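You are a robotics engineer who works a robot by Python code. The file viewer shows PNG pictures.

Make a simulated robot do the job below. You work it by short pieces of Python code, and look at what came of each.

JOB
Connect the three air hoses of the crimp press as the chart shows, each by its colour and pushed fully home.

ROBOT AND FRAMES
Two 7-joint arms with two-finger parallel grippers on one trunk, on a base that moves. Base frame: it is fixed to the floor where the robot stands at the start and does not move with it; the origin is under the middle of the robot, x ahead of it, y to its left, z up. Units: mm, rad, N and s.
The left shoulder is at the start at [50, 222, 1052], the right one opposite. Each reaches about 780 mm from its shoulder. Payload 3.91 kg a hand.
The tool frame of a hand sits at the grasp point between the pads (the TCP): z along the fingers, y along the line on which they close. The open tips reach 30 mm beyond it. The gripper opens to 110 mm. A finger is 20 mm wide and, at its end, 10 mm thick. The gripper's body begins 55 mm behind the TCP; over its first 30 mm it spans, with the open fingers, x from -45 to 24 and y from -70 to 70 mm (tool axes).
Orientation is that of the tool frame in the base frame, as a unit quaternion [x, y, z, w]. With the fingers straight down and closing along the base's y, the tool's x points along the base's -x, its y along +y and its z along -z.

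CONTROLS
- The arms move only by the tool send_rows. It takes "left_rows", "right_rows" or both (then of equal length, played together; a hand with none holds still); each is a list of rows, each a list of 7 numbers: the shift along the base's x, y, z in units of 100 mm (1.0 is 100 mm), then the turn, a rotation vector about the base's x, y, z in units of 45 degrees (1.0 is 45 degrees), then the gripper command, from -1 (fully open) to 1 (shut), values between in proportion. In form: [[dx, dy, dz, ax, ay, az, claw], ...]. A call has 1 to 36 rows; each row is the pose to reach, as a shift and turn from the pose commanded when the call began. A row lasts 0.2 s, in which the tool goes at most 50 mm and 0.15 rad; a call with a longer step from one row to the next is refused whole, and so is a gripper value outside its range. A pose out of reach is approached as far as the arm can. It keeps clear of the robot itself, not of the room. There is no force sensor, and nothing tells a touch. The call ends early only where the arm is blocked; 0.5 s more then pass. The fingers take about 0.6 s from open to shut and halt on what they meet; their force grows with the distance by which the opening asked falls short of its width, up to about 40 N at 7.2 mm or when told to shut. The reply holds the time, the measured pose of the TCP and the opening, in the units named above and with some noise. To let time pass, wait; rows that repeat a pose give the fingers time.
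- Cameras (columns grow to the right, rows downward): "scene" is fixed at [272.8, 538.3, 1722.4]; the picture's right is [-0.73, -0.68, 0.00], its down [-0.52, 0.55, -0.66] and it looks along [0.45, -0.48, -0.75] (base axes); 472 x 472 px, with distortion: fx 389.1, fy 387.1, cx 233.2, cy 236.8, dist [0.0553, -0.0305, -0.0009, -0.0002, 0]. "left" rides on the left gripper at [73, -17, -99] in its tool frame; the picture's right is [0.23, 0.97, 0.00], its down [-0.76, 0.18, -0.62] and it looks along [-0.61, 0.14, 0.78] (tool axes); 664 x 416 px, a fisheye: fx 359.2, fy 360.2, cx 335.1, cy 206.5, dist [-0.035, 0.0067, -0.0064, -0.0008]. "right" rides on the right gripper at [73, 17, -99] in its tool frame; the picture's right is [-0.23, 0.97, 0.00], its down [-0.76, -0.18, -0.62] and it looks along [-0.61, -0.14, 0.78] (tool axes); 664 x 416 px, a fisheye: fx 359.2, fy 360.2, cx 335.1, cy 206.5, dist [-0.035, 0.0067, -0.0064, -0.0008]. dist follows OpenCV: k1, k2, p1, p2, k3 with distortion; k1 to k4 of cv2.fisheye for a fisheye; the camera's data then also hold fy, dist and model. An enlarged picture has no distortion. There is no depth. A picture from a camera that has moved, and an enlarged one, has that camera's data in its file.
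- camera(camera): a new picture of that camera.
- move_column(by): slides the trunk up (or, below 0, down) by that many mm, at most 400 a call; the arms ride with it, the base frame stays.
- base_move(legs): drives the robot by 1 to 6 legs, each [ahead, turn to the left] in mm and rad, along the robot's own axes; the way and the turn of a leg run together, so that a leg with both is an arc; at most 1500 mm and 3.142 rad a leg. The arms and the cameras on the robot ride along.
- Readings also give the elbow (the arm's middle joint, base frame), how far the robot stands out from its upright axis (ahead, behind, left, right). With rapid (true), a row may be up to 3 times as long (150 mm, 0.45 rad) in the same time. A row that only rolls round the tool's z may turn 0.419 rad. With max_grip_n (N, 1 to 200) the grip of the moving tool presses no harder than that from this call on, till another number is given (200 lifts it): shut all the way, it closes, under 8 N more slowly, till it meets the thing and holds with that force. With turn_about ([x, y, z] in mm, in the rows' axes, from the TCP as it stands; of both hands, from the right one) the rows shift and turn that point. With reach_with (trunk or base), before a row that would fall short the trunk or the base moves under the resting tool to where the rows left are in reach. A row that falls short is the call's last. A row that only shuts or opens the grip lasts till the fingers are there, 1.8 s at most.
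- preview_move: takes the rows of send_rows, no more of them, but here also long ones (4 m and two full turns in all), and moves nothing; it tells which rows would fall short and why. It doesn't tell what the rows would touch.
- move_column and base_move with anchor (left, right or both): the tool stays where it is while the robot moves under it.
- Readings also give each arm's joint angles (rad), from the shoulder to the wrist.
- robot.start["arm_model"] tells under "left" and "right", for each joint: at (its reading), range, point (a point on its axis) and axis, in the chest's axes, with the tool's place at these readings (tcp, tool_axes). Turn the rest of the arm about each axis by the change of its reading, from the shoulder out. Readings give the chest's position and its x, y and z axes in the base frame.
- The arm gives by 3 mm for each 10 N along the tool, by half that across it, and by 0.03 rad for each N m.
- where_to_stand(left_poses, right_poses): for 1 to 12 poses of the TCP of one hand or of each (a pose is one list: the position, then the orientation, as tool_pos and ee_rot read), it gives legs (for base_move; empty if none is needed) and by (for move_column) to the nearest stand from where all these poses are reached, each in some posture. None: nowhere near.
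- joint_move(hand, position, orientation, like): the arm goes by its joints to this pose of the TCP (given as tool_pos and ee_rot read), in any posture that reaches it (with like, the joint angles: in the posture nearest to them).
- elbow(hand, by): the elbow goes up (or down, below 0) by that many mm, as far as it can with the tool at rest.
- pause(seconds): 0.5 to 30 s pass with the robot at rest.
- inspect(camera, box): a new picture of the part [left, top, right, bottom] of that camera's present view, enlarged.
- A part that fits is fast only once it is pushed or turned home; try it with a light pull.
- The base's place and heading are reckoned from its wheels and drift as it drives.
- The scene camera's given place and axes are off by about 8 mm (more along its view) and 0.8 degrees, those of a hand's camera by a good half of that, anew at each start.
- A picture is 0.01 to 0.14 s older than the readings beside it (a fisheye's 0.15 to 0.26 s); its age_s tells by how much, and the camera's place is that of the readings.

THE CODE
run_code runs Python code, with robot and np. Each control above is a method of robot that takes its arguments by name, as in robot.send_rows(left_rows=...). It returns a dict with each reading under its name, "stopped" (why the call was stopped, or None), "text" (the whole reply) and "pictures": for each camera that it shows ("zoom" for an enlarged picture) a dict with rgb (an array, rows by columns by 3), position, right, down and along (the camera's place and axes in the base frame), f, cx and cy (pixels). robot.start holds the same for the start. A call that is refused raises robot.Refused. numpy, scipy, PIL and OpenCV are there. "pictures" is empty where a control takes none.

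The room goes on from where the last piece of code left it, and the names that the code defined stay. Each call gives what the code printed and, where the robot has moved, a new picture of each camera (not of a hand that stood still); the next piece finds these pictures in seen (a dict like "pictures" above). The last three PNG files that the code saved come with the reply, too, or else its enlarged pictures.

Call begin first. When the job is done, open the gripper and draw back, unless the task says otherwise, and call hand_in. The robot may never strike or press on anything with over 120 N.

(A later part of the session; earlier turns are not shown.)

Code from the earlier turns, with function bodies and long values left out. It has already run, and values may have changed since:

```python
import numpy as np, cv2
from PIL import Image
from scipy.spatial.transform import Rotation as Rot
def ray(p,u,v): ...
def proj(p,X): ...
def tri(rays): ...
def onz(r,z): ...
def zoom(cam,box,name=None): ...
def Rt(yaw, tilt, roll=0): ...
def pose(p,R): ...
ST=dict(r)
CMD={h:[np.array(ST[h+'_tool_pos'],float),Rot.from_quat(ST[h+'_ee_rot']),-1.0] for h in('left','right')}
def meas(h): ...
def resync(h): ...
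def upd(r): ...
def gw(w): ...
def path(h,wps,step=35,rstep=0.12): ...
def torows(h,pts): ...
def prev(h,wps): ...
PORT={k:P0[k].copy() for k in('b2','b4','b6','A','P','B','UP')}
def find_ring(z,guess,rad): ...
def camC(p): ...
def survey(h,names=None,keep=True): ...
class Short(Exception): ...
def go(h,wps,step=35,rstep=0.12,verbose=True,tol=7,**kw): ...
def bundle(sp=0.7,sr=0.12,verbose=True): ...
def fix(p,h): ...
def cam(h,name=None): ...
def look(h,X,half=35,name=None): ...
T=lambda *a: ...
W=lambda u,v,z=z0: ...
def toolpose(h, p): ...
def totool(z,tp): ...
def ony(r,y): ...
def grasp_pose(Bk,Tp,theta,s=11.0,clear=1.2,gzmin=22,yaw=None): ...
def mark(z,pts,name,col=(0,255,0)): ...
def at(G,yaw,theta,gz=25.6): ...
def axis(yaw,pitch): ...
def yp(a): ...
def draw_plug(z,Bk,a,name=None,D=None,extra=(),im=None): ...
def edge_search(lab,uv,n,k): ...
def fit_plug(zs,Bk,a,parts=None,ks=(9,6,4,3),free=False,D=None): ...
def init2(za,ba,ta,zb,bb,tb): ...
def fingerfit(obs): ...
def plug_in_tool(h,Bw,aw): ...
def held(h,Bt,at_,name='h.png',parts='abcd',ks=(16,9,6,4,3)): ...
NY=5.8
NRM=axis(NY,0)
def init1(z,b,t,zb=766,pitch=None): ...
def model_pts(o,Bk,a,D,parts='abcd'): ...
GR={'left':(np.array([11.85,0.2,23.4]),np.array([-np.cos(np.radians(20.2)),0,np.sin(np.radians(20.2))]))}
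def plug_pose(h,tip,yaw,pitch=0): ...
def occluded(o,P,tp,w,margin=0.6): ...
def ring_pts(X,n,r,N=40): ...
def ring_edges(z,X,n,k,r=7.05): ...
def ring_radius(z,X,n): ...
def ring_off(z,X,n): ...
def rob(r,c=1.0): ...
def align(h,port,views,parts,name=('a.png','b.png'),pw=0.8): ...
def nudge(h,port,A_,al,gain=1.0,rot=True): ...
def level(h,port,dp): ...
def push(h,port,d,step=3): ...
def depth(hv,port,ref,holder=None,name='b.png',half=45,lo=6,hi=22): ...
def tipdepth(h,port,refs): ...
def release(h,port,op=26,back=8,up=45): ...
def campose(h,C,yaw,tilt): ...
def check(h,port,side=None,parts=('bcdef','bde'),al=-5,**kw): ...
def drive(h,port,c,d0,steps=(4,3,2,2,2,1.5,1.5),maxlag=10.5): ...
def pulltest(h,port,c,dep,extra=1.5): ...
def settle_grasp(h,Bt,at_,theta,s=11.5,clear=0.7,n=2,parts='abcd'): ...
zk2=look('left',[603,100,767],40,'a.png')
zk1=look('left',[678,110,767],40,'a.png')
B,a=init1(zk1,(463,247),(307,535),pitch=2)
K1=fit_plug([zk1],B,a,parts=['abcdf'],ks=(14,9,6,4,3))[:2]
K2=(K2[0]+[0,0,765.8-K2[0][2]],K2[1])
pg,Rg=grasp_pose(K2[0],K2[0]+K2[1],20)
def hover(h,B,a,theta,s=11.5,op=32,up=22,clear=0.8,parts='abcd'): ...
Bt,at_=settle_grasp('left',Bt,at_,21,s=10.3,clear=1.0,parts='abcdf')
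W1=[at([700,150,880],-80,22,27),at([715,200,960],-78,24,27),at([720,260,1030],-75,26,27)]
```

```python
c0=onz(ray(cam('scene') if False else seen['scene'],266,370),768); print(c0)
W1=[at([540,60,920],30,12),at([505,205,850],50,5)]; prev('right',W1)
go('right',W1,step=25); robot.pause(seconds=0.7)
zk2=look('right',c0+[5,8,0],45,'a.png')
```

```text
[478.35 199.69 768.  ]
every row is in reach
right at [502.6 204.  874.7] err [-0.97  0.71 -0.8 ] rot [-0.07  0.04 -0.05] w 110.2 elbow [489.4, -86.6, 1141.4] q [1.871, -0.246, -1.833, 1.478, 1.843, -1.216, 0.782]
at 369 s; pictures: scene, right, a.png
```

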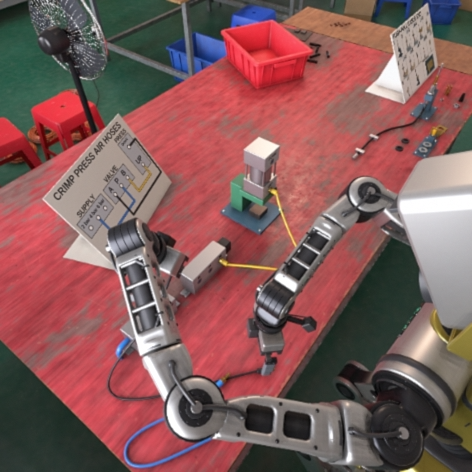

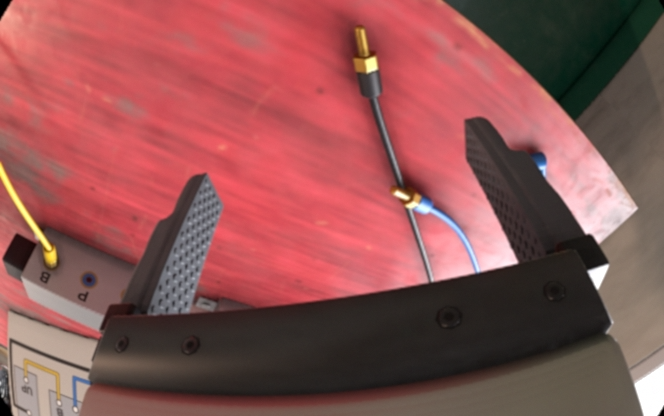

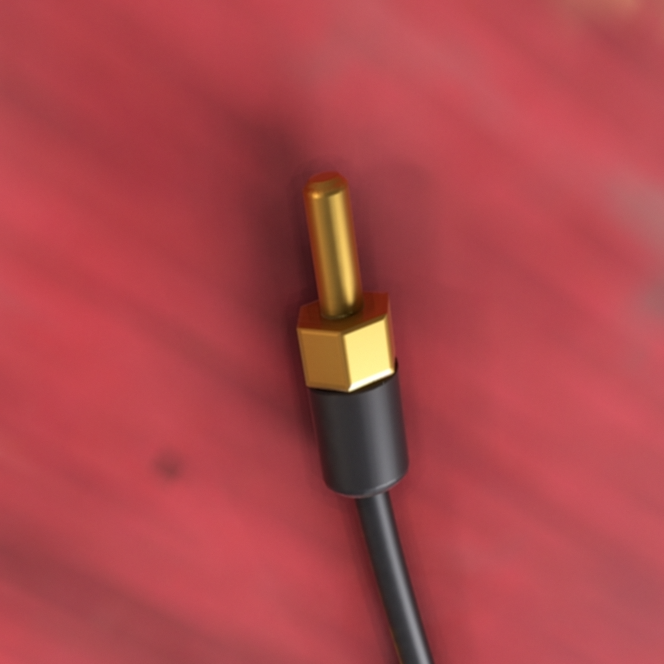

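```python
B,a=init1(zk2,(367,478),(326,180),pitch=3); print(B,yp(a)); Bf,af,_,_=fit_plug([zk2],B,a,parts=['abd'],ks=(14,9,6,4,3)); 
yw=yp(a)[0]+180; G=B+13*a; G[2]=766.3
W1=[at(G+[0,0,50],yw,10,26)+(gw(30),),at(G+[0,0,18],yw,10,26)]; prev('right',W1+[at([540,150,775],80,10,26),at([590,90,775],130,10,26)])
go('right',W1,step=15); robot.pause(seconds=0.6)
z=look('right',G,40); tp=toolpose('right',cam('right')); im=draw_plug(z,B,a)
for sy in(-1,1):
    q=proj(z,[tp[0]-[0,0,18]+tp[1].apply([x,sy*y,30]) for x,y in[(-10,15),(10,15),(10,25),(-10,25)]]).astype(np.int32); cv2.polylines(im,[q],True,(0,255,255),1)
Image.fromarray(im).save('a.png')
```

```text
[495.75 227.67 766.  ] [-131.58    2.97]
fit back [491.76 223.02 764.47] tip [473.98 203.56 728.99] yaw,pitch [-132.42  -53.39] med res 0.49 off [] {}
every row is in reach
right at [485.3 214.7 810. ] err [1.16 0.12 0.09] rot [-0.11  0.01  0.18] w 29.9 elbow [492.2, -74.4, 1116.3] q [1.777, -0.304, -1.957, 1.546, 1.641, -1.038, 0.984]
at 371 s; pictures: scene, right, a.png
```

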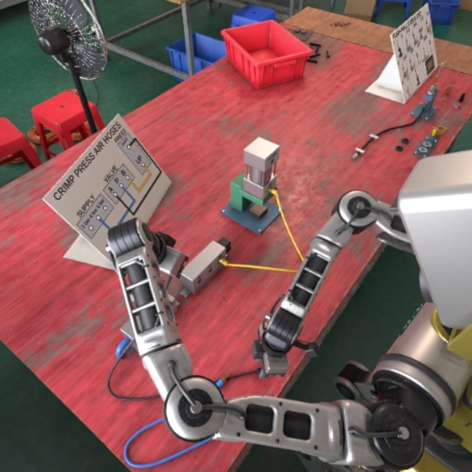

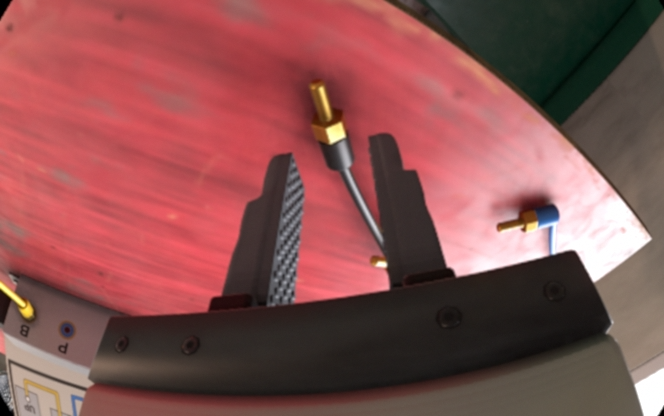

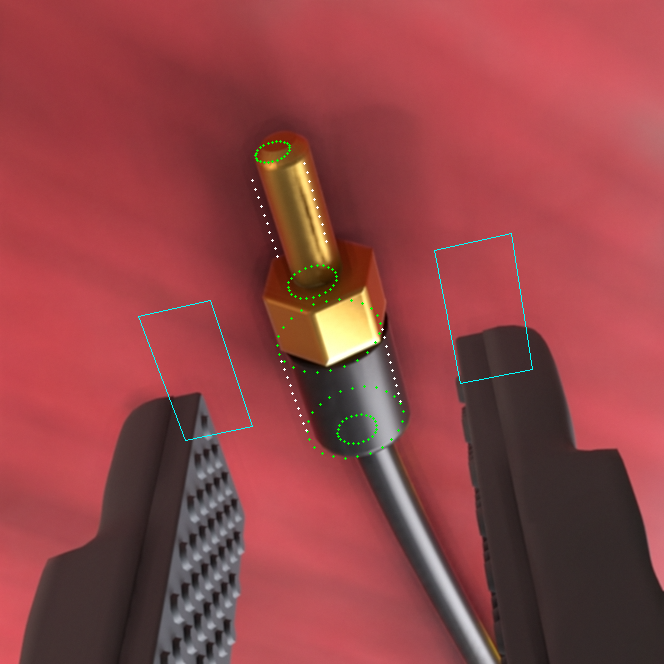

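```python
go('right',[at(G+[0,0,6],yw,10,26),at(G+[0,0,0.3],yw,10,26)],step=10)
go('right',[(None,None,1.0)],max_grip_n=200); robot.pause(seconds=0.5)
go('right',[at(G+[0,0,5],yw,10,26),at([545,190,772],65,10,26),at([590,140,775],100,10,26),at([595,85,775],128,10,26),at([595,85,767.5],128,10,26)],step=12,rstep=0.07)
go('right',[(None,None,gw(18)),(None,None,gw(24)),(None,None,gw(30))]); robot.pause(seconds=0.5)
go('right',[at([595,85,800],128,10,26),at([590,70,870],110,5,26)],step=15)
go('right',[at([590,90,860],-40,0,26)+(gw(110),)],step=20); robot.pause(seconds=0.7)
zk2=look('right',[598,85,767],45,'a.png'); zoom('scene',[90,240,320,470],'b.png');
```

```text
right at [484.6 215.5 791.2] err [ 0.46  0.92 -1.01] rot [ 0.04 -0.05  0.19] w 29.9 elbow [496.0, -74.7, 1090.5] q [1.714, -0.298, -1.953, 1.534, 1.578, -1.058, 0.993]
right at [484.5 215.5 791. ] err [ 0.36  0.92 -1.21] rot [ 0.04 -0.05  0.19] w 13.4 elbow [496.0, -74.7, 1090.5] q [1.714, -0.298, -1.953, 1.534, 1.578, -1.058, 0.993]
right at [598.   82.8 792.9] err [ 0.22  1.36 -0.21] rot [ 0.06 -0.07 -0.06] w 13.4 elbow [514.9, -202.9, 1053.9] q [1.553, 0.147, -1.84, 1.41, 1.751, -1.206, -1.019]
right at [597.6  82.9 792.7] err [-0.18  1.46 -0.41] rot [ 0.06 -0.07 -0.06] w 30.0 elbow [514.9, -202.9, 1053.9] q [1.553, 0.147, -1.84, 1.41, 1.751, -1.206, -1.018]
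right at [591.4  69.  896.1] err [0.62 1.13 0.2 ] rot [ 0.19 -0.51 -0.14] w 30.0 elbow [509.0, -218.9, 1122.8] q [1.77, 0.204, -1.765, 1.569, 1.812, -1.346, -0.599]
right at [591.5  89.8 884.9] err [ 1.5 -0.2 -1.1] rot [ 0.25  0.03 -0.13] w 109.7 elbow [499.8, -166.0, 1170.6] q [1.958, 0.019, -2.018, 1.482, 2.028, -1.201, 1.986]
at 388 s; pictures: scene, right, a.png, b.png
```

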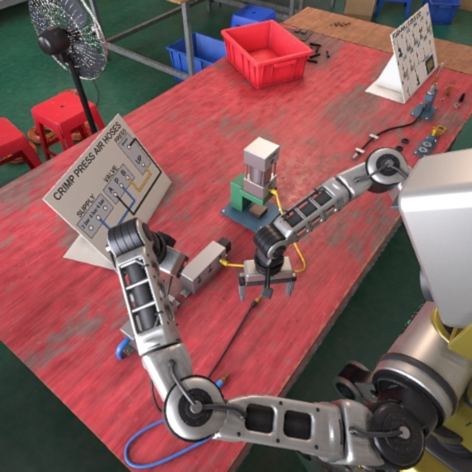

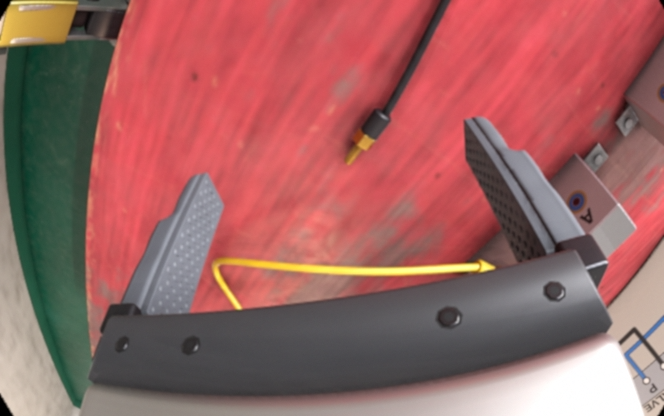

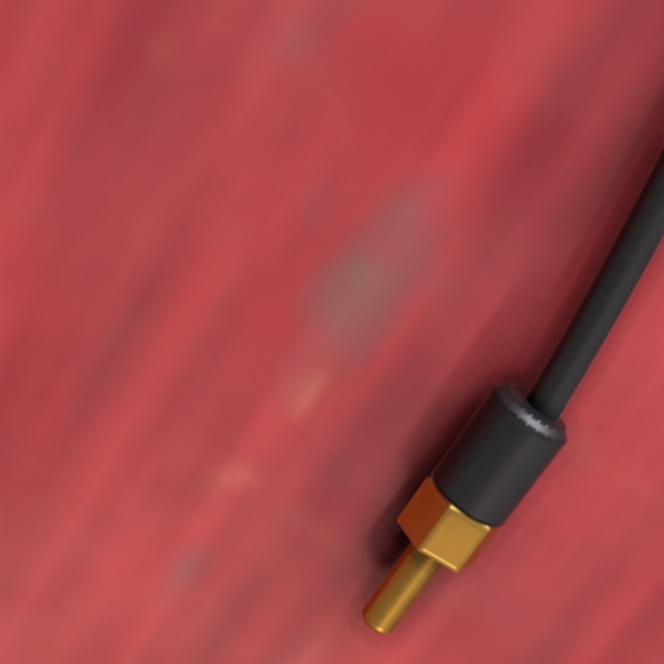

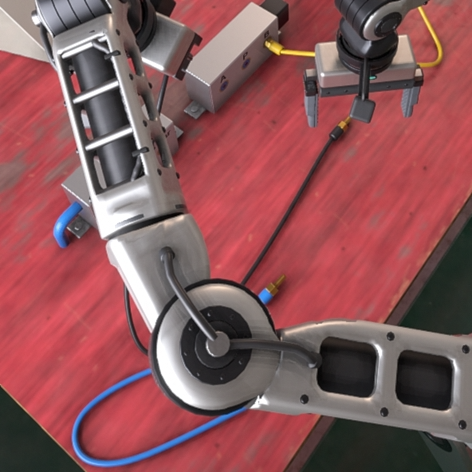

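```python
B,a=init1(zk2,(538,409),(374,627),pitch=2); print(B,yp(a))
z=look('right',B+20*a,40); K2=fit_plug([z],B,a,parts=['abcdf'],ks=(14,9,6,4,3))[:2]; draw_plug(z,*K2,'a.png')
pg,Rg=grasp_pose(K2[0]*[1,1,0]+[0,0,765.8],K2[0]*[1,1,0]+[0,0,765.8]+K2[1],20); prev('right',[(pg+[0,0,65],Rg),(pg,Rg)])
assert abs(yp(K2[1])[1])<12
B2,a2,Bt,at_=hover('right',*K2,20,s=11,op=30,parts='abcdf')
```

```text
[627.6   97.45 766.  ] [-85.89   1.99]
fit back [627.78  96.76 765.01] tip [631.42  52.71 765.32] yaw,pitch [-85.28   0.4 ] med res 0.13 off [] {}
yaw -85.3 pitch 0.4 G [628.69  85.8  765.88] gz 27.6
every row is in reach
yaw -85.3 pitch 0.4 G [628.69  85.8  765.88] gz 27.2
right at [628.2  93.9 812.1] err [ 0.28 -1.16 -1.31] rot [ 0.11  0.15 -0.14] w 29.7 elbow [498.7, -81.3, 1091.2] q [1.689, -0.272, -2.08, 1.002, 1.826, -1.503, 2.688]
fit back [628.44 103.15 774.92] tip [632.61  59.43 769.94] yaw,pitch [-84.55  -6.48] med res 0.05 off [] {}
in tool: back [19.51 -1.12 32.06] G [ 9.19 -0.97 37.15] axis [-0.9   0.01  0.44] tau 26.3
at 391 s; pictures: scene, right, a.png, b.png
```

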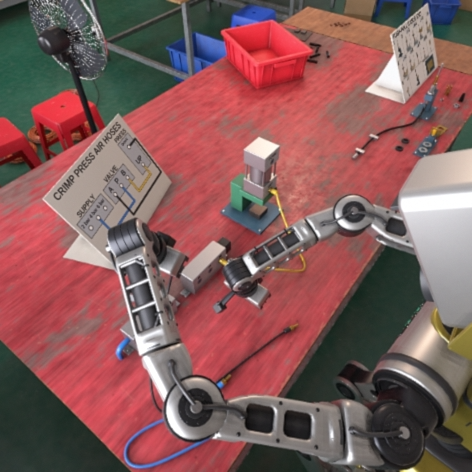

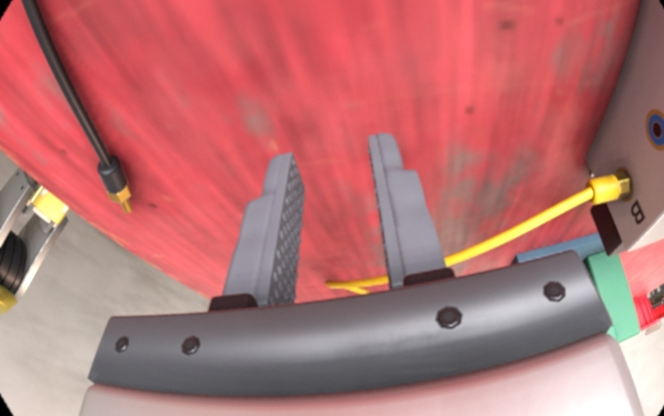

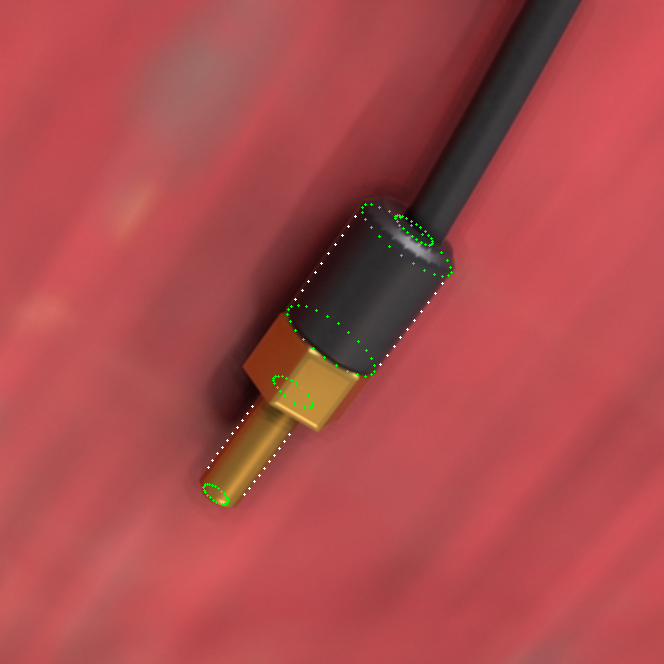

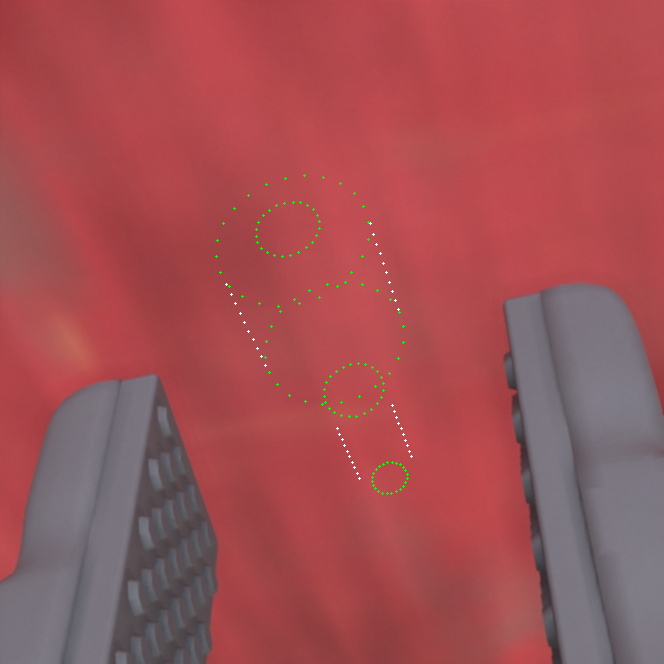

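```python
def locate(h,X,half=60):
    z=look(h,X,half); im=z['rgb'].astype(int)
    m=((im[...,1]>1.45*im[...,2]+8)&(im[...,1]>70)&(im[...,0]>im[...,1])).astype(np.uint8)
    n,l,st,cen=cv2.connectedComponentsWithStats(m); i=1+np.argmax(st[1:,4]); return onz(ray(z,*cen[i]),767),z
c0=onz(ray(cam('right'),115,185),767); print(c0)
for i in range(4):
    c1,z=locate('right',c0); print(c1); c0=c1; robot.pause(seconds=2)
Image.fromarray(z['rgb']).save('a.png'); zoom('scene',[90,240,320,470],'b.png');
```

```text
[508.12  80.42 767.  ]
[439.13  76.17 767.  ]
[439.26  77.2  767.  ]
[439.42  77.21 767.  ]
[439.43  77.21 767.  ]
at 399 s; pictures: scene, a.png, b.png
```

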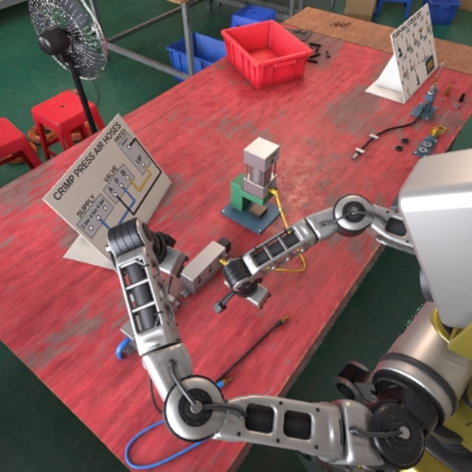

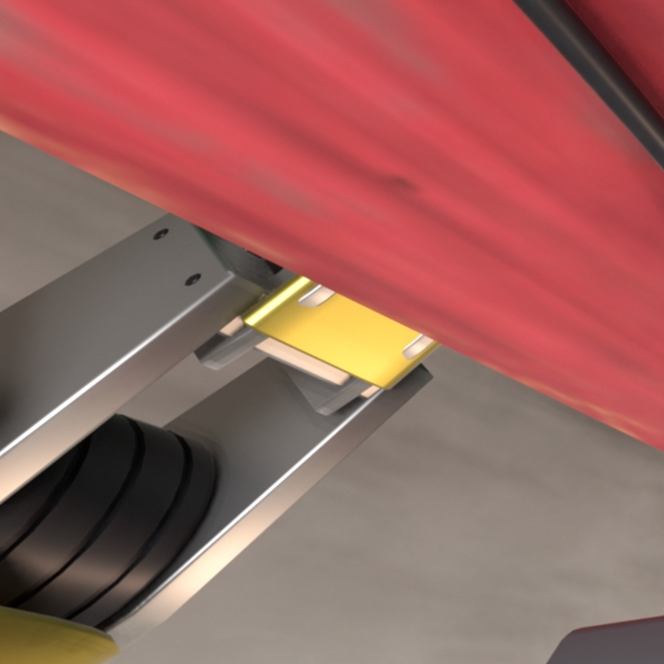

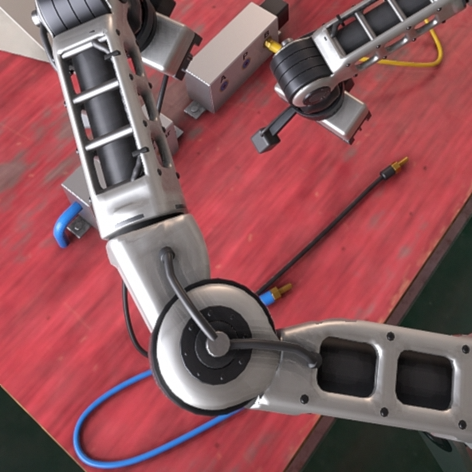

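```python
def track(box):
    z=zoom('scene',box); im=z['rgb'].astype(int)
    m=((im[...,1]>1.5*im[...,2]+8)&(im[...,1]>60)&(im[...,0]>im[...,1])).astype(np.uint8)
    n,l,st,cen=cv2.connectedComponentsWithStats(cv2.morphologyEx(m,cv2.MORPH_CLOSE,np.ones((5,5))))
    return [(onz(ray(z,*cen[i]),767).round(1).tolist(),int(st[i,4])) for i in range(1,n) if st[i,4]>40],z
for i in range(8):
    t,z=track([245,290,315,360]); print(t); robot.pause(seconds=1)
Image.fromarray(z['rgb']).save('a.png'); cam('right','b.png');
```

```text
[([533.5, 53.5, 767.0], 867)]
[([533.5, 53.6, 767.0], 867)]
[([533.5, 53.5, 767.0], 864)]
[([533.5, 53.6, 767.0], 869)]
[([533.5, 53.6, 767.0], 870)]
[([533.5, 53.6, 767.0], 868)]
[([533.5, 53.6, 767.0], 870)]
[([533.5, 53.6, 767.0], 868)]
at 407 s; pictures: scene, a.png, b.png
```

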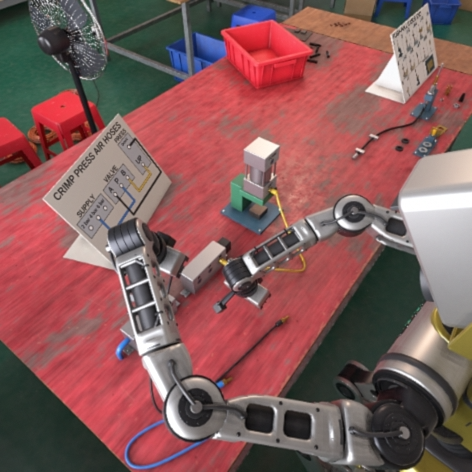

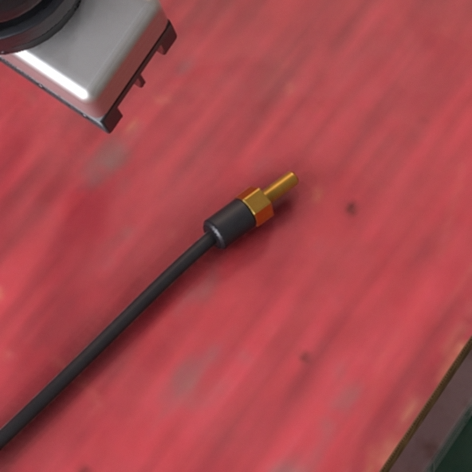

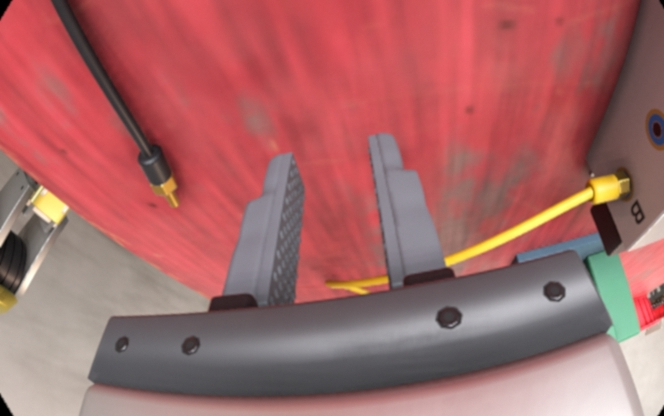

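```python
p=cam('right'); B,a=init1(p,(147,151),(176,206),pitch=1); print(B,yp(a))
go('right',[(CMD['right'][0]+[0,0,50],None),at([550,90,835],-75,5,27)],step=20); robot.pause(seconds=0.7)
z=look('right',B+20*a,40); K2=fit_plug([z],B,a,parts=['abcdf'],ks=(30,20,14,9,6,4,3))[:2]; draw_plug(z,*K2,'a.png')
for dy in(0,6,12):
    Bz=K2[0]*[1,1,0]+[0,0,765.8]; pg,Rg=grasp_pose(Bz,Bz+K2[1],20,yaw=yp(K2[1])[0]+dy); prev('right',[(pg+[0,0,50],Rg),(pg,Rg)])
```

```text
[542.58  98.19 766.  ] [-100.38    0.91]
right at [549.6  93.4 861.4] err [ 0.21  1.13 -0.5 ] rot [-0.14 -0.09  0.14] w 29.7 elbow [508.3, -160.2, 1141.4] q [1.841, 0.009, -1.913, 1.607, 1.815, -1.318, 2.82]
fit back [541.72  95.71 766.77] tip [533.79  52.23 766.41] yaw,pitch [-100.33   -0.47] med res 0.4 off [] {}
yaw -100.3 pitch -0.5 G [539.75  84.89 765.71] gz 27.8
right hand would fall short: row 2 (row 2: the arm would meet the robot's body; short by 27.0 mm and 0.0 rad; another posture of the arm reaches the last pose; with reach_with the robot looks for a place from which the rows are in reach)
yaw -94.3 pitch -0.5 G [539.75  84.89 765.71] gz 27.8
every row is in reach
yaw -88.3 pitch -0.5 G [539.75  84.89 765.71] gz 27.8
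every row is in reach
at 409 s; pictures: scene, right, a.png
```

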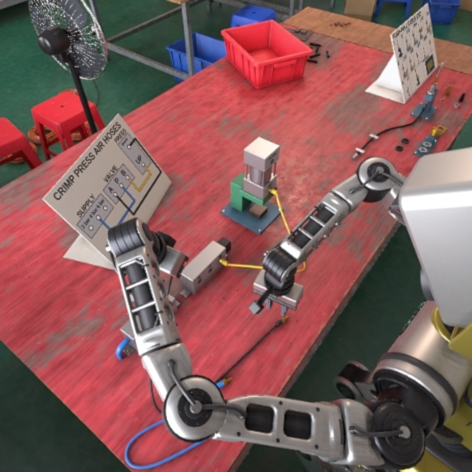

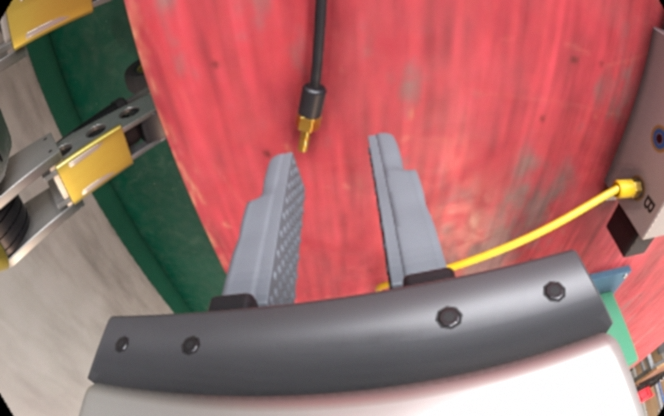

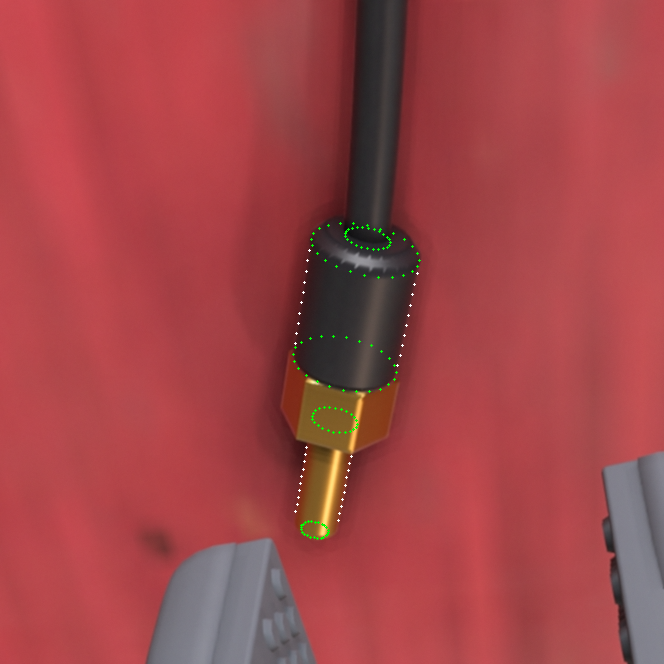

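```python
Bz=K2[0]*[1,1,0]+[0,0,765.8]; pg,Rg=grasp_pose(Bz,Bz+K2[1],19,s=11,yaw=-90)
go('right',[(pg+[0,0,50],Rg,gw(32)),(pg+[0,0,20],Rg)],step=15); robot.pause(seconds=0.6)
z=look('right',Bz+20*K2[1],32); B2,a2,_,_=fit_plug([z],Bz,K2[1],parts=['abcdf'],ks=(26,18,12,9,6,4,3)); draw_plug(z,B2,a2,'b.png')
assert np.linalg.norm(B2-Bz)<5
Bt,at_=plug_in_tool('right',B2,a2)
Bt,at_=settle_grasp('right',Bt,at_,19,s=10.7,clear=1.0,parts='abcdf')
```

```text
yaw -90 pitch -0.5 G [539.75  84.89 765.71] gz 27.6
right at [539.9  93.8 811.5] err [ 0.15 -0.08 -0.32] rot [ 0.04 -0.09 -0.07] w 31.6 elbow [487.2, -78.1, 1149.7] q [1.918, -0.284, -2.208, 1.424, 2.058, -1.278, 3.012]
fit back [541.84  94.94 767.17] tip [533.92  51.47 768.34] yaw,pitch [-100.33    1.53] med res 0.31 off [] {}
in tool: back [16.17 -0.11 41.81] G [ 5.37 -2.18 45.18] axis [-0.94 -0.18  0.29] tau 17.0
gz 26.889255209500064
right at [538.6  94.  795.2] err [ 0.89  0.21 -0.55] rot [ 0.04 -0.09 -0.07] w 31.6 elbow [487.5, -75.5, 1141.9] q [1.895, -0.309, -2.246, 1.414, 2.058, -1.239, 3.018]
fit back [544.81  96.86 766.82] tip [536.18  53.56 768.7 ] yaw,pitch [-101.27    2.44] med res 0.08 off [] {}
in tool: back [11.59  3.62 26.37] G [ 0.78  1.35 29.56] axis [-0.94 -0.2   0.28] tau 16.1
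right at [539.6  93.1 792.5] err [ 0.39 -1.34 -0.44] rot [ 0.04 -0.09 -0.07] w 31.6 elbow [486.9, -71.5, 1139.1] q [1.887, -0.311, -2.25, 1.405, 2.053, -1.239, 3.012]
fit back [543.31  95.92 765.6 ] tip [536.08  52.33 766.9 ] yaw,pitch [-99.42   1.68] med res 0.32 off [] {}
in tool: back [10.72  1.87 23.71] G [-0.11 -0.03 27.06] axis [-0.94 -0.17  0.29] tau 16.9
at 414 s; pictures: scene, right, b.png, a.png
```

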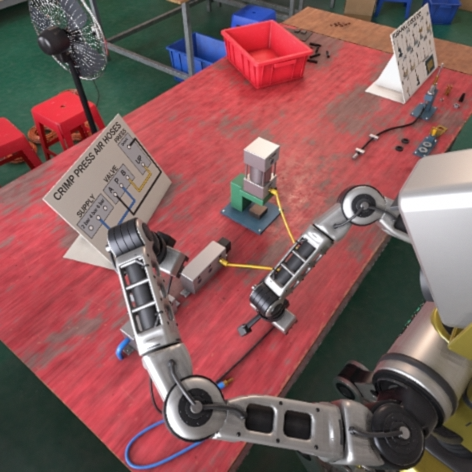

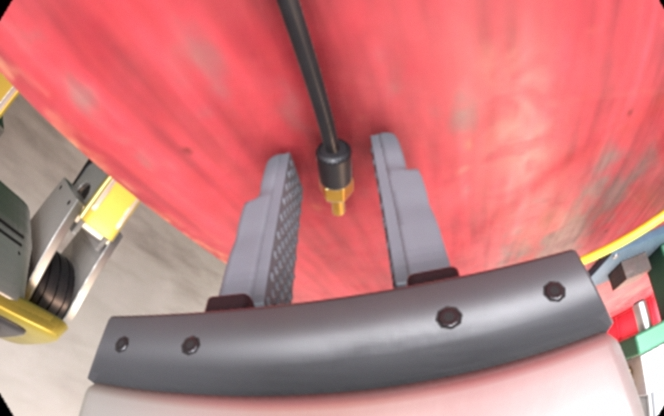

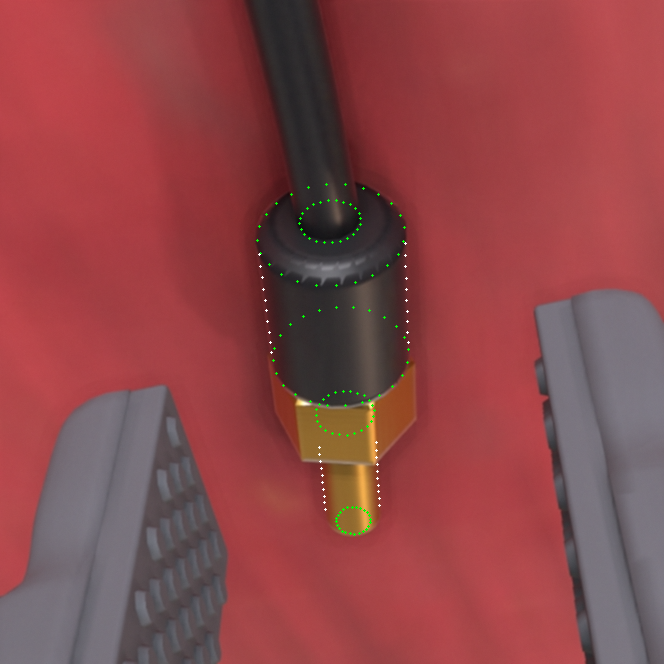

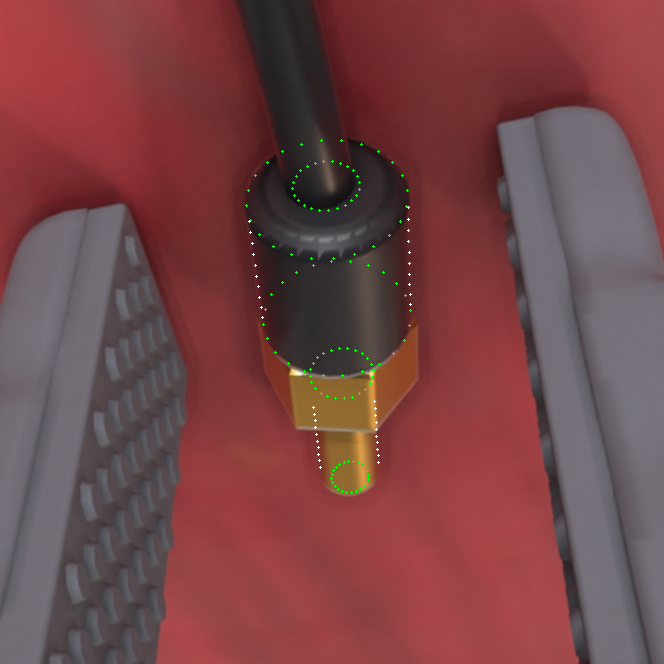

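```python
go('right',[(None,None,1.0)],max_grip_n=200); robot.pause(seconds=0.5)
go('right',[(CMD['right'][0]+[10,-10,20],Rt(-86,19)),at([590,50,830],-75,19,27)],step=12); robot.pause(seconds=0.6)
tau=np.radians(17.2); a0=np.array([-np.cos(tau),0,np.sin(tau)])
Bt,at_,z=held('right',np.array([10.7,0,23.7]),a0,'a.png',parts='bcdef',ks=(12,9,6,4,3))
GR['right']=(np.array([10.7,0,23.7]),a0)
def go2(wl,wr,step=15,rstep=0.06):
    pl=path('left',wl,step,rstep); pr=path('right',wr,step,rstep); n=max(len(pl),len(pr))
    def resamp(h,pts):
        pts=[tuple(CMD[h])]+pts; out=[]
        for t in np.linspace(0,len(pts)-1,n+1)[1:]:
            i=min(int(t),len(pts)-2); f=t-i; (p0,R0,g0),(p1,R1,g1)=pts[i],pts[i+1]
            out.append((p0+(p1-p0)*f,Rot.from_rotvec((R1*R0.inv()).as_rotvec()*f)*R0,g1))
        return out
    pl,pr=resamp('left',pl),resamp('right',pr)
    while pl:
        cl,pl=pl[:36],pl[36:]; cr,pr=pr[:36],pr[36:]
        r=robot.send_rows(left_rows=torows('left',cl),right_rows=torows('right',cr)); upd(r)
        for h,ch in(('left',cl),('right',cr)): CMD[h]=[ch[-1][0].copy(),ch[-1][1],ch[-1][2]]
        bad=[h for h in CMD if np.linalg.norm(meas(h)[0]-CMD[h][0])>7 or np.degrees((meas(h)[1]*CMD[h][1].inv()).magnitude())>3]
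        if r['stopped'] or bad or 'short' in r['text']:
            print(r['text']); resync('left'); resync('right'); raise Short(str(r['stopped']))
    for h in CMD: print(h,meas(h)[0],'w',ST[h+'_width'],'q',ST[h+'_joint angles'])
WR=[at([620,-20,960],-55,22,27),at([640,-110,1120],-30,28,27)]; WL=[at([700,260,1080],-70,30,27),at([690,250,1130],-60,32,27)]
prev('right',WR); prev('left',WL)
go2(WL,WR); robot.pause(seconds=1.5)
zoom('scene',[90,180,380,470],'b.png');
```

```text
right at [539.5  93.4 792.6] err [ 0.29 -1.04 -0.34] rot [ 0.04 -0.09 -0.07] w 13.1 elbow [485.1, -71.6, 1144.4] q [1.887, -0.311, -2.25, 1.405, 2.053, -1.237, 3.014]
right at [587.7  58.  854.7] err [-0.02 -0.49 -0.83] rot [ 0.13 -0.12 -0.06] w 13.1 elbow [488.1, -120.9, 1170.7] q [1.986, -0.134, -2.168, 1.464, 1.963, -1.323, 2.686]
fit back [588.47  61.05 829.88] tip [598.26  17.97 831.37] yaw,pitch [-77.2    1.93] med res 0.47 off [] {}
in tool: back [11.33  0.59 21.97] G [ 0.34  0.19 25.33] axis [-0.96 -0.03  0.29] tau 17.0
every row is in reach
every row is in reach
left [ 684.2  261.5 1153.6] w 13.5 q [2.032, 0.806, -1.438, 1.302, 2.026, -1.588, -0.403]
right [ 629.8 -103.9 1144.2] w 13.1 q [2.48, 0.469, -1.946, 1.627, 1.873, -1.623, 1.522]
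at 424 s; pictures: scene, right, left, a.png, b.png
```

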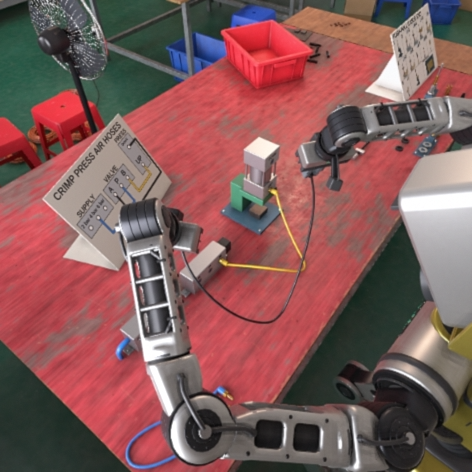

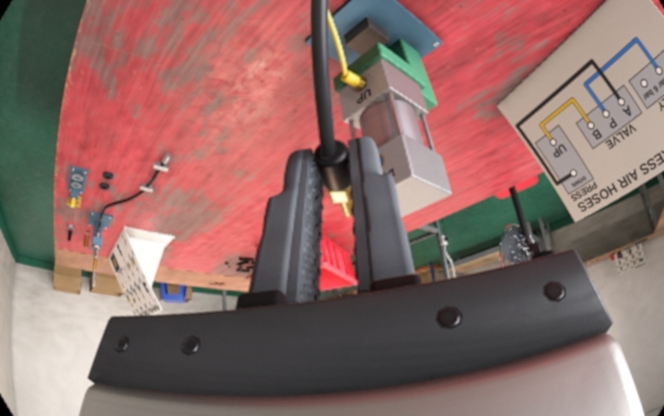

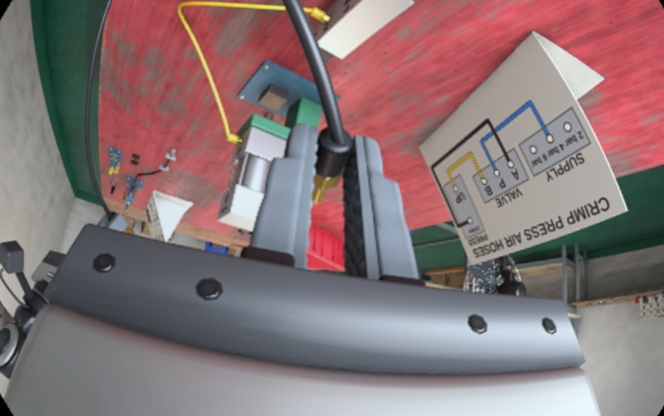

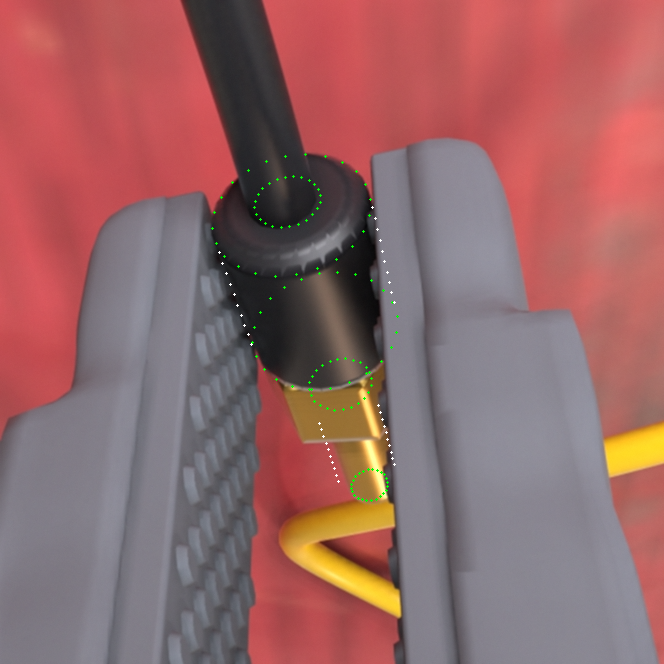

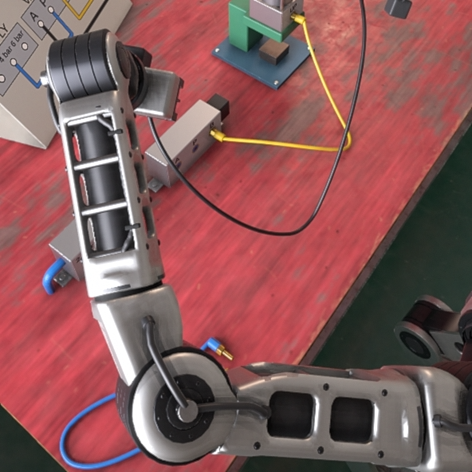

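```python
WL=[at([650,200,1050],-15,26,27),at([650,160,900],NY,20,27),plug_pose('left',PORT['A']-45*NRM+[0,0,10],NY),plug_pose('left',PORT['A']-16*NRM,NY)]
WR=[at([640,-170,1080],-10,22,27),at([660,-205,1030],NY,18,27),plug_pose('right',PORT['DOWN']-70*NRM,NY)]
prev('left',WL); prev('right',WR)
go2(WL,WR); robot.pause(seconds=1.0)
zoom('scene',[130,130,380,380],'c.png')
A_=check('left','A',al=-16)
```

```text
every row is in reach
every row is in reach
left [722.4 147.7 825.9] w 13.5 q [1.653, 0.41, -1.892, 1.454, 1.363, -1.166, 1.229]
right [ 708.6 -204.1 1037. ] w 13.1 q [2.162, 0.754, -1.96, 1.471, 1.829, -1.393, 0.555]
tip: along -18.19 left 0.30 up 2.71 | yaw err 0.16 pitch -0.17 ring n [19] offs [ 0.53 -1.31  0.31] | in tool [10.92 -0.36 22.81] [-0.95  0.    0.32] tau 18.9
at 433 s; pictures: scene, right, left, c.png, a.png
```

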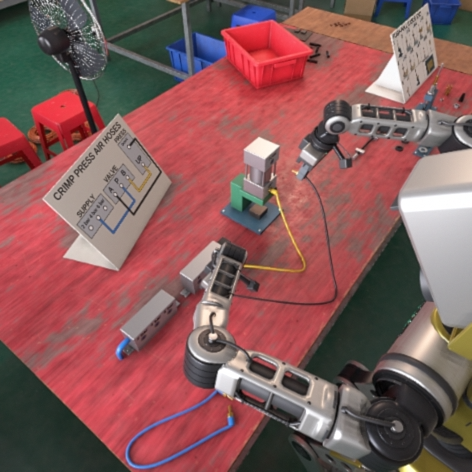

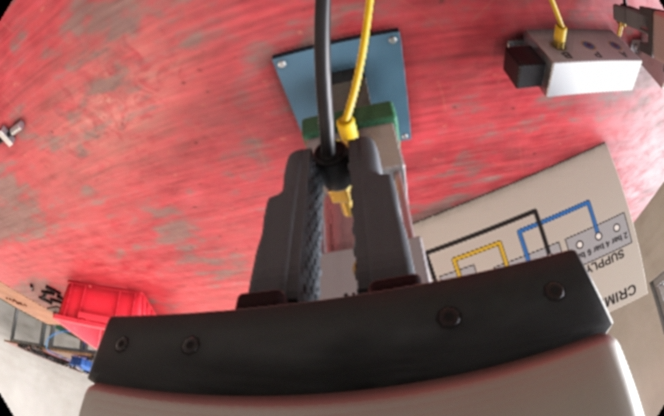

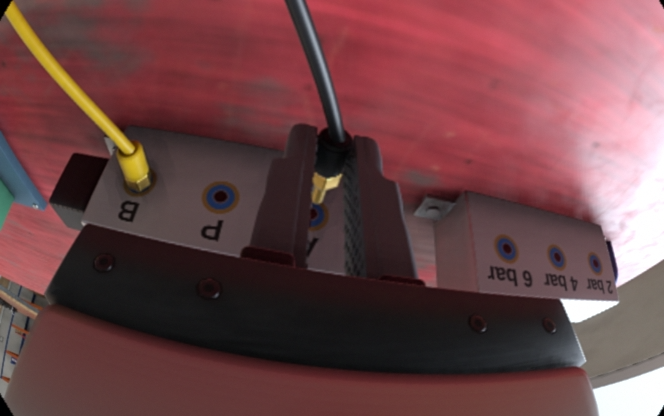

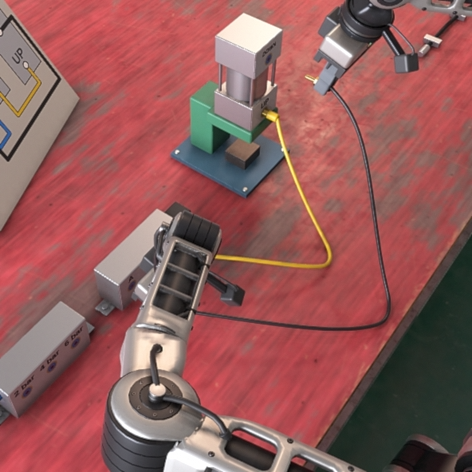

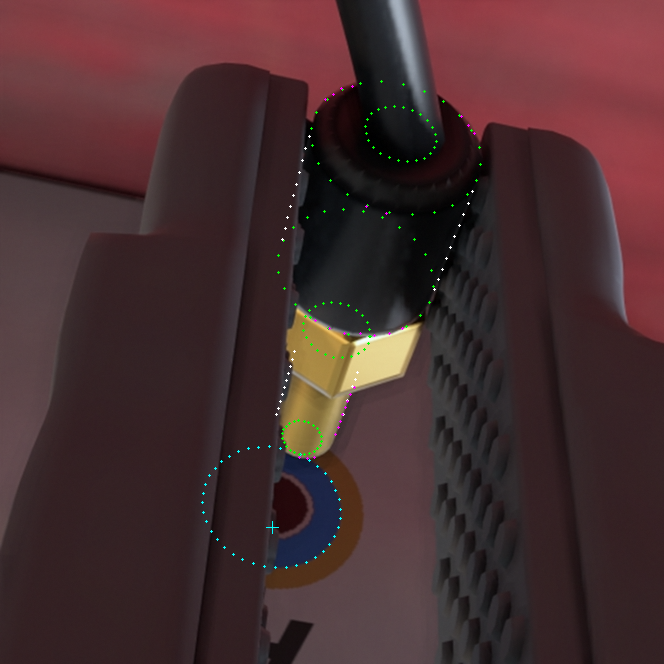

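```python
GR['left']=(A_['Bt'],A_['at'])
nudge('left','A',A_,-7)
go('right',[at([690,-130,950],50,18,27)],step=15,rstep=0.07); robot.pause(seconds=0.8)
A_=check('left','A','right',parts=('bcdef','bd'),al=-7)
```

```text
left at [733.8 148.1 824. ] err [-0.18 -0.19  0.86] rot [-0.21  0.14 -0.21] w 13.5 elbow [504.9, 356.5, 1086.5] q [1.66, 0.38, -1.923, 1.388, 1.4, -1.131, 1.183]
right at [ 685.3 -136.1  975.2] err [ 0.66  0.29 -0.48] rot [ 0.17  0.19 -0.15] w 13.1 elbow [430.0, -370.9, 1152.6] q [1.983, 0.764, -1.869, 1.59, 1.897, -1.25, -0.096]
tip: along -3.99 left -0.52 up -1.28 | yaw err -0.19 pitch -0.31 ring n [18, 37] offs [-0.92 -1.3  -0.29  1.16 -0.29 -0.38] | in tool [10.63 -0.26 23.27] [-0.94  0.    0.33] tau 19.1
at 438 s; pictures: scene, right, left, a.png, b.png
```

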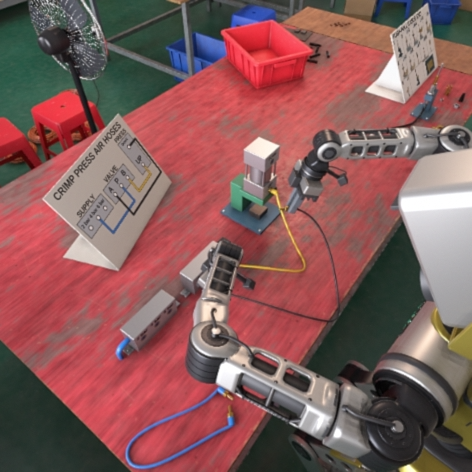

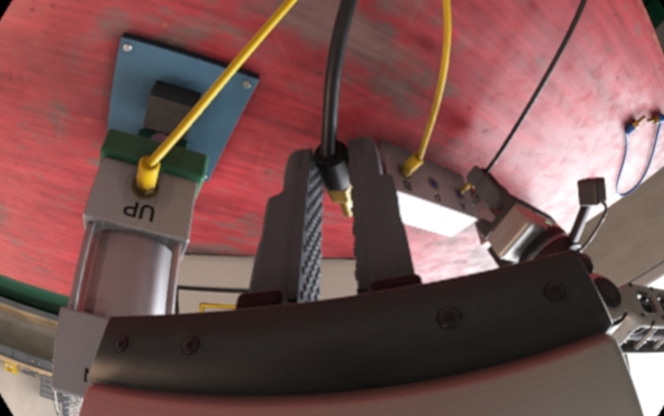

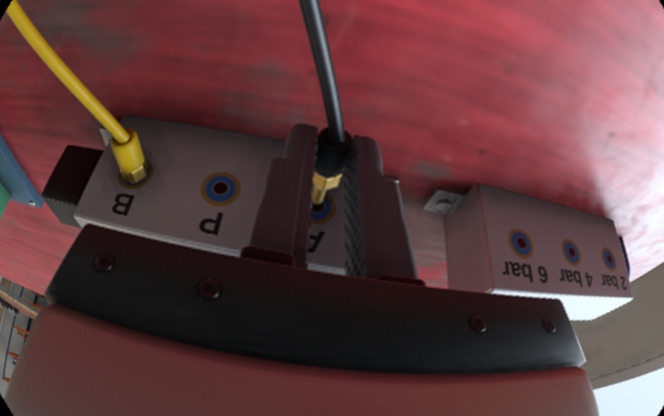

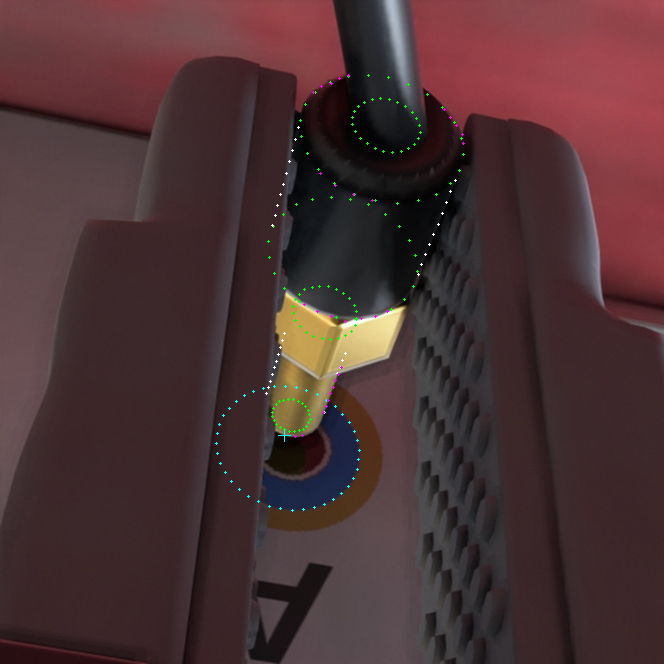

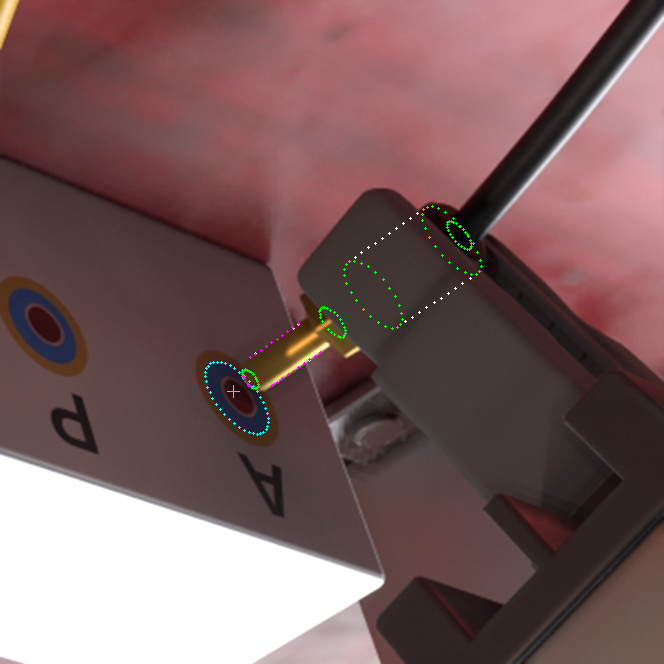

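```python
def center(h,port,A_,side,parts=('bcdef','bd'),al=-2.2,tol=0.5,n=4):
    for i in range(n):
        nudge(h,port,A_,al,gain=0.8,rot=False); A_=check(h,port,side,parts=parts,al=-3)
        if np.hypot(A_['le'],A_['up'])<tol: break
    return A_
A_=center('left','A',A_,'right')
if np.hypot(A_['le'],A_['up'])<0.7:
    nudge('left','A',A_,6,gain=0.7,rot=False); c=6; A_=check('left','A','right',parts=('bcdef','bd'),al=0)
```

```text
left at [737.3 149.  824.7] err [1.58 0.12 0.53] rot [-0.1   0.14 -0.19] w 13.5 elbow [504.9, 356.5, 1086.5] q [1.662, 0.379, -1.922, 1.381, 1.403, -1.133, 1.176]
tip: along -2.50 left -0.64 up -0.08 | yaw err -0.20 pitch -0.25 ring n [18, 34] offs [-0.99 -0.14  0.37  1.15 -0.29 -0.4 ] | in tool [10.57 -0.21 23.38] [-0.95  0.    0.33] tau 19.1
left at [736.2 150.3 823.3] err [ 0.24  0.87 -0.93] rot [-0.1   0.14 -0.19] w 13.5 elbow [501.4, 358.2, 1086.4] q [1.662, 0.382, -1.922, 1.382, 1.401, -1.131, 1.175]
tip: along -2.17 left 0.85 up -0.20 | yaw err -0.25 pitch -0.14 ring n [16, 34] offs [-2.13 -1.35  0.44  1.2  -0.31 -0.42] | in tool [10.5  -0.2  23.51] [-0.95  0.    0.32] tau 18.9
left at [736.  147.7 824.6] err [ 0.   -1.05  0.21] rot [-0.1   0.14 -0.19] w 13.5 elbow [502.6, 359.5, 1086.2] q [1.66, 0.379, -1.922, 1.381, 1.401, -1.133, 1.176]
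tip: along -2.45 left -0.66 up -0.31 | yaw err -0.26 pitch -0.21 ring n [18, 34] offs [-1.42 -1.29 -0.28  1.22 -0.32 -0.38] | in tool [10.52 -0.23 23.49] [-0.95  0.    0.33] tau 19.0
left at [737.1 149.2 825.8] err [ 0.9  -0.1   1.16] rot [-0.1   0.14 -0.19] w 13.5 elbow [502.6, 359.5, 1086.2] q [1.66, 0.379, -1.92, 1.377, 1.403, -1.133, 1.173]
tip: along -1.66 left 0.05 up 0.51 | yaw err -0.20 pitch -0.52 ring n [17, 34] offs [ 0.01 -2.69 -0.09  1.15 -0.27 -0.38] | in tool [10.61 -0.31 23.28] [-0.94  0.    0.33] tau 19.3
left at [744.5 151.4 824.4] err [0.68 1.36 0.12] rot [ 0.03  0.17 -0.29] w 13.5 elbow [503.2, 355.2, 1084.2] q [1.653, 0.368, -1.913, 1.339, 1.412, -1.133, 1.145]
tip: along 4.49 left 0.31 up -0.30 | yaw err 0.03 pitch -0.93 ring n [15, 33] offs [-0.28 -2.21  0.01  1.14 -0.34 -0.4 ] | in tool [10.51 -0.3  23.39] [-0.94  0.01  0.34] tau 19.6
at 444 s; pictures: scene, left, a.png, b.png
```

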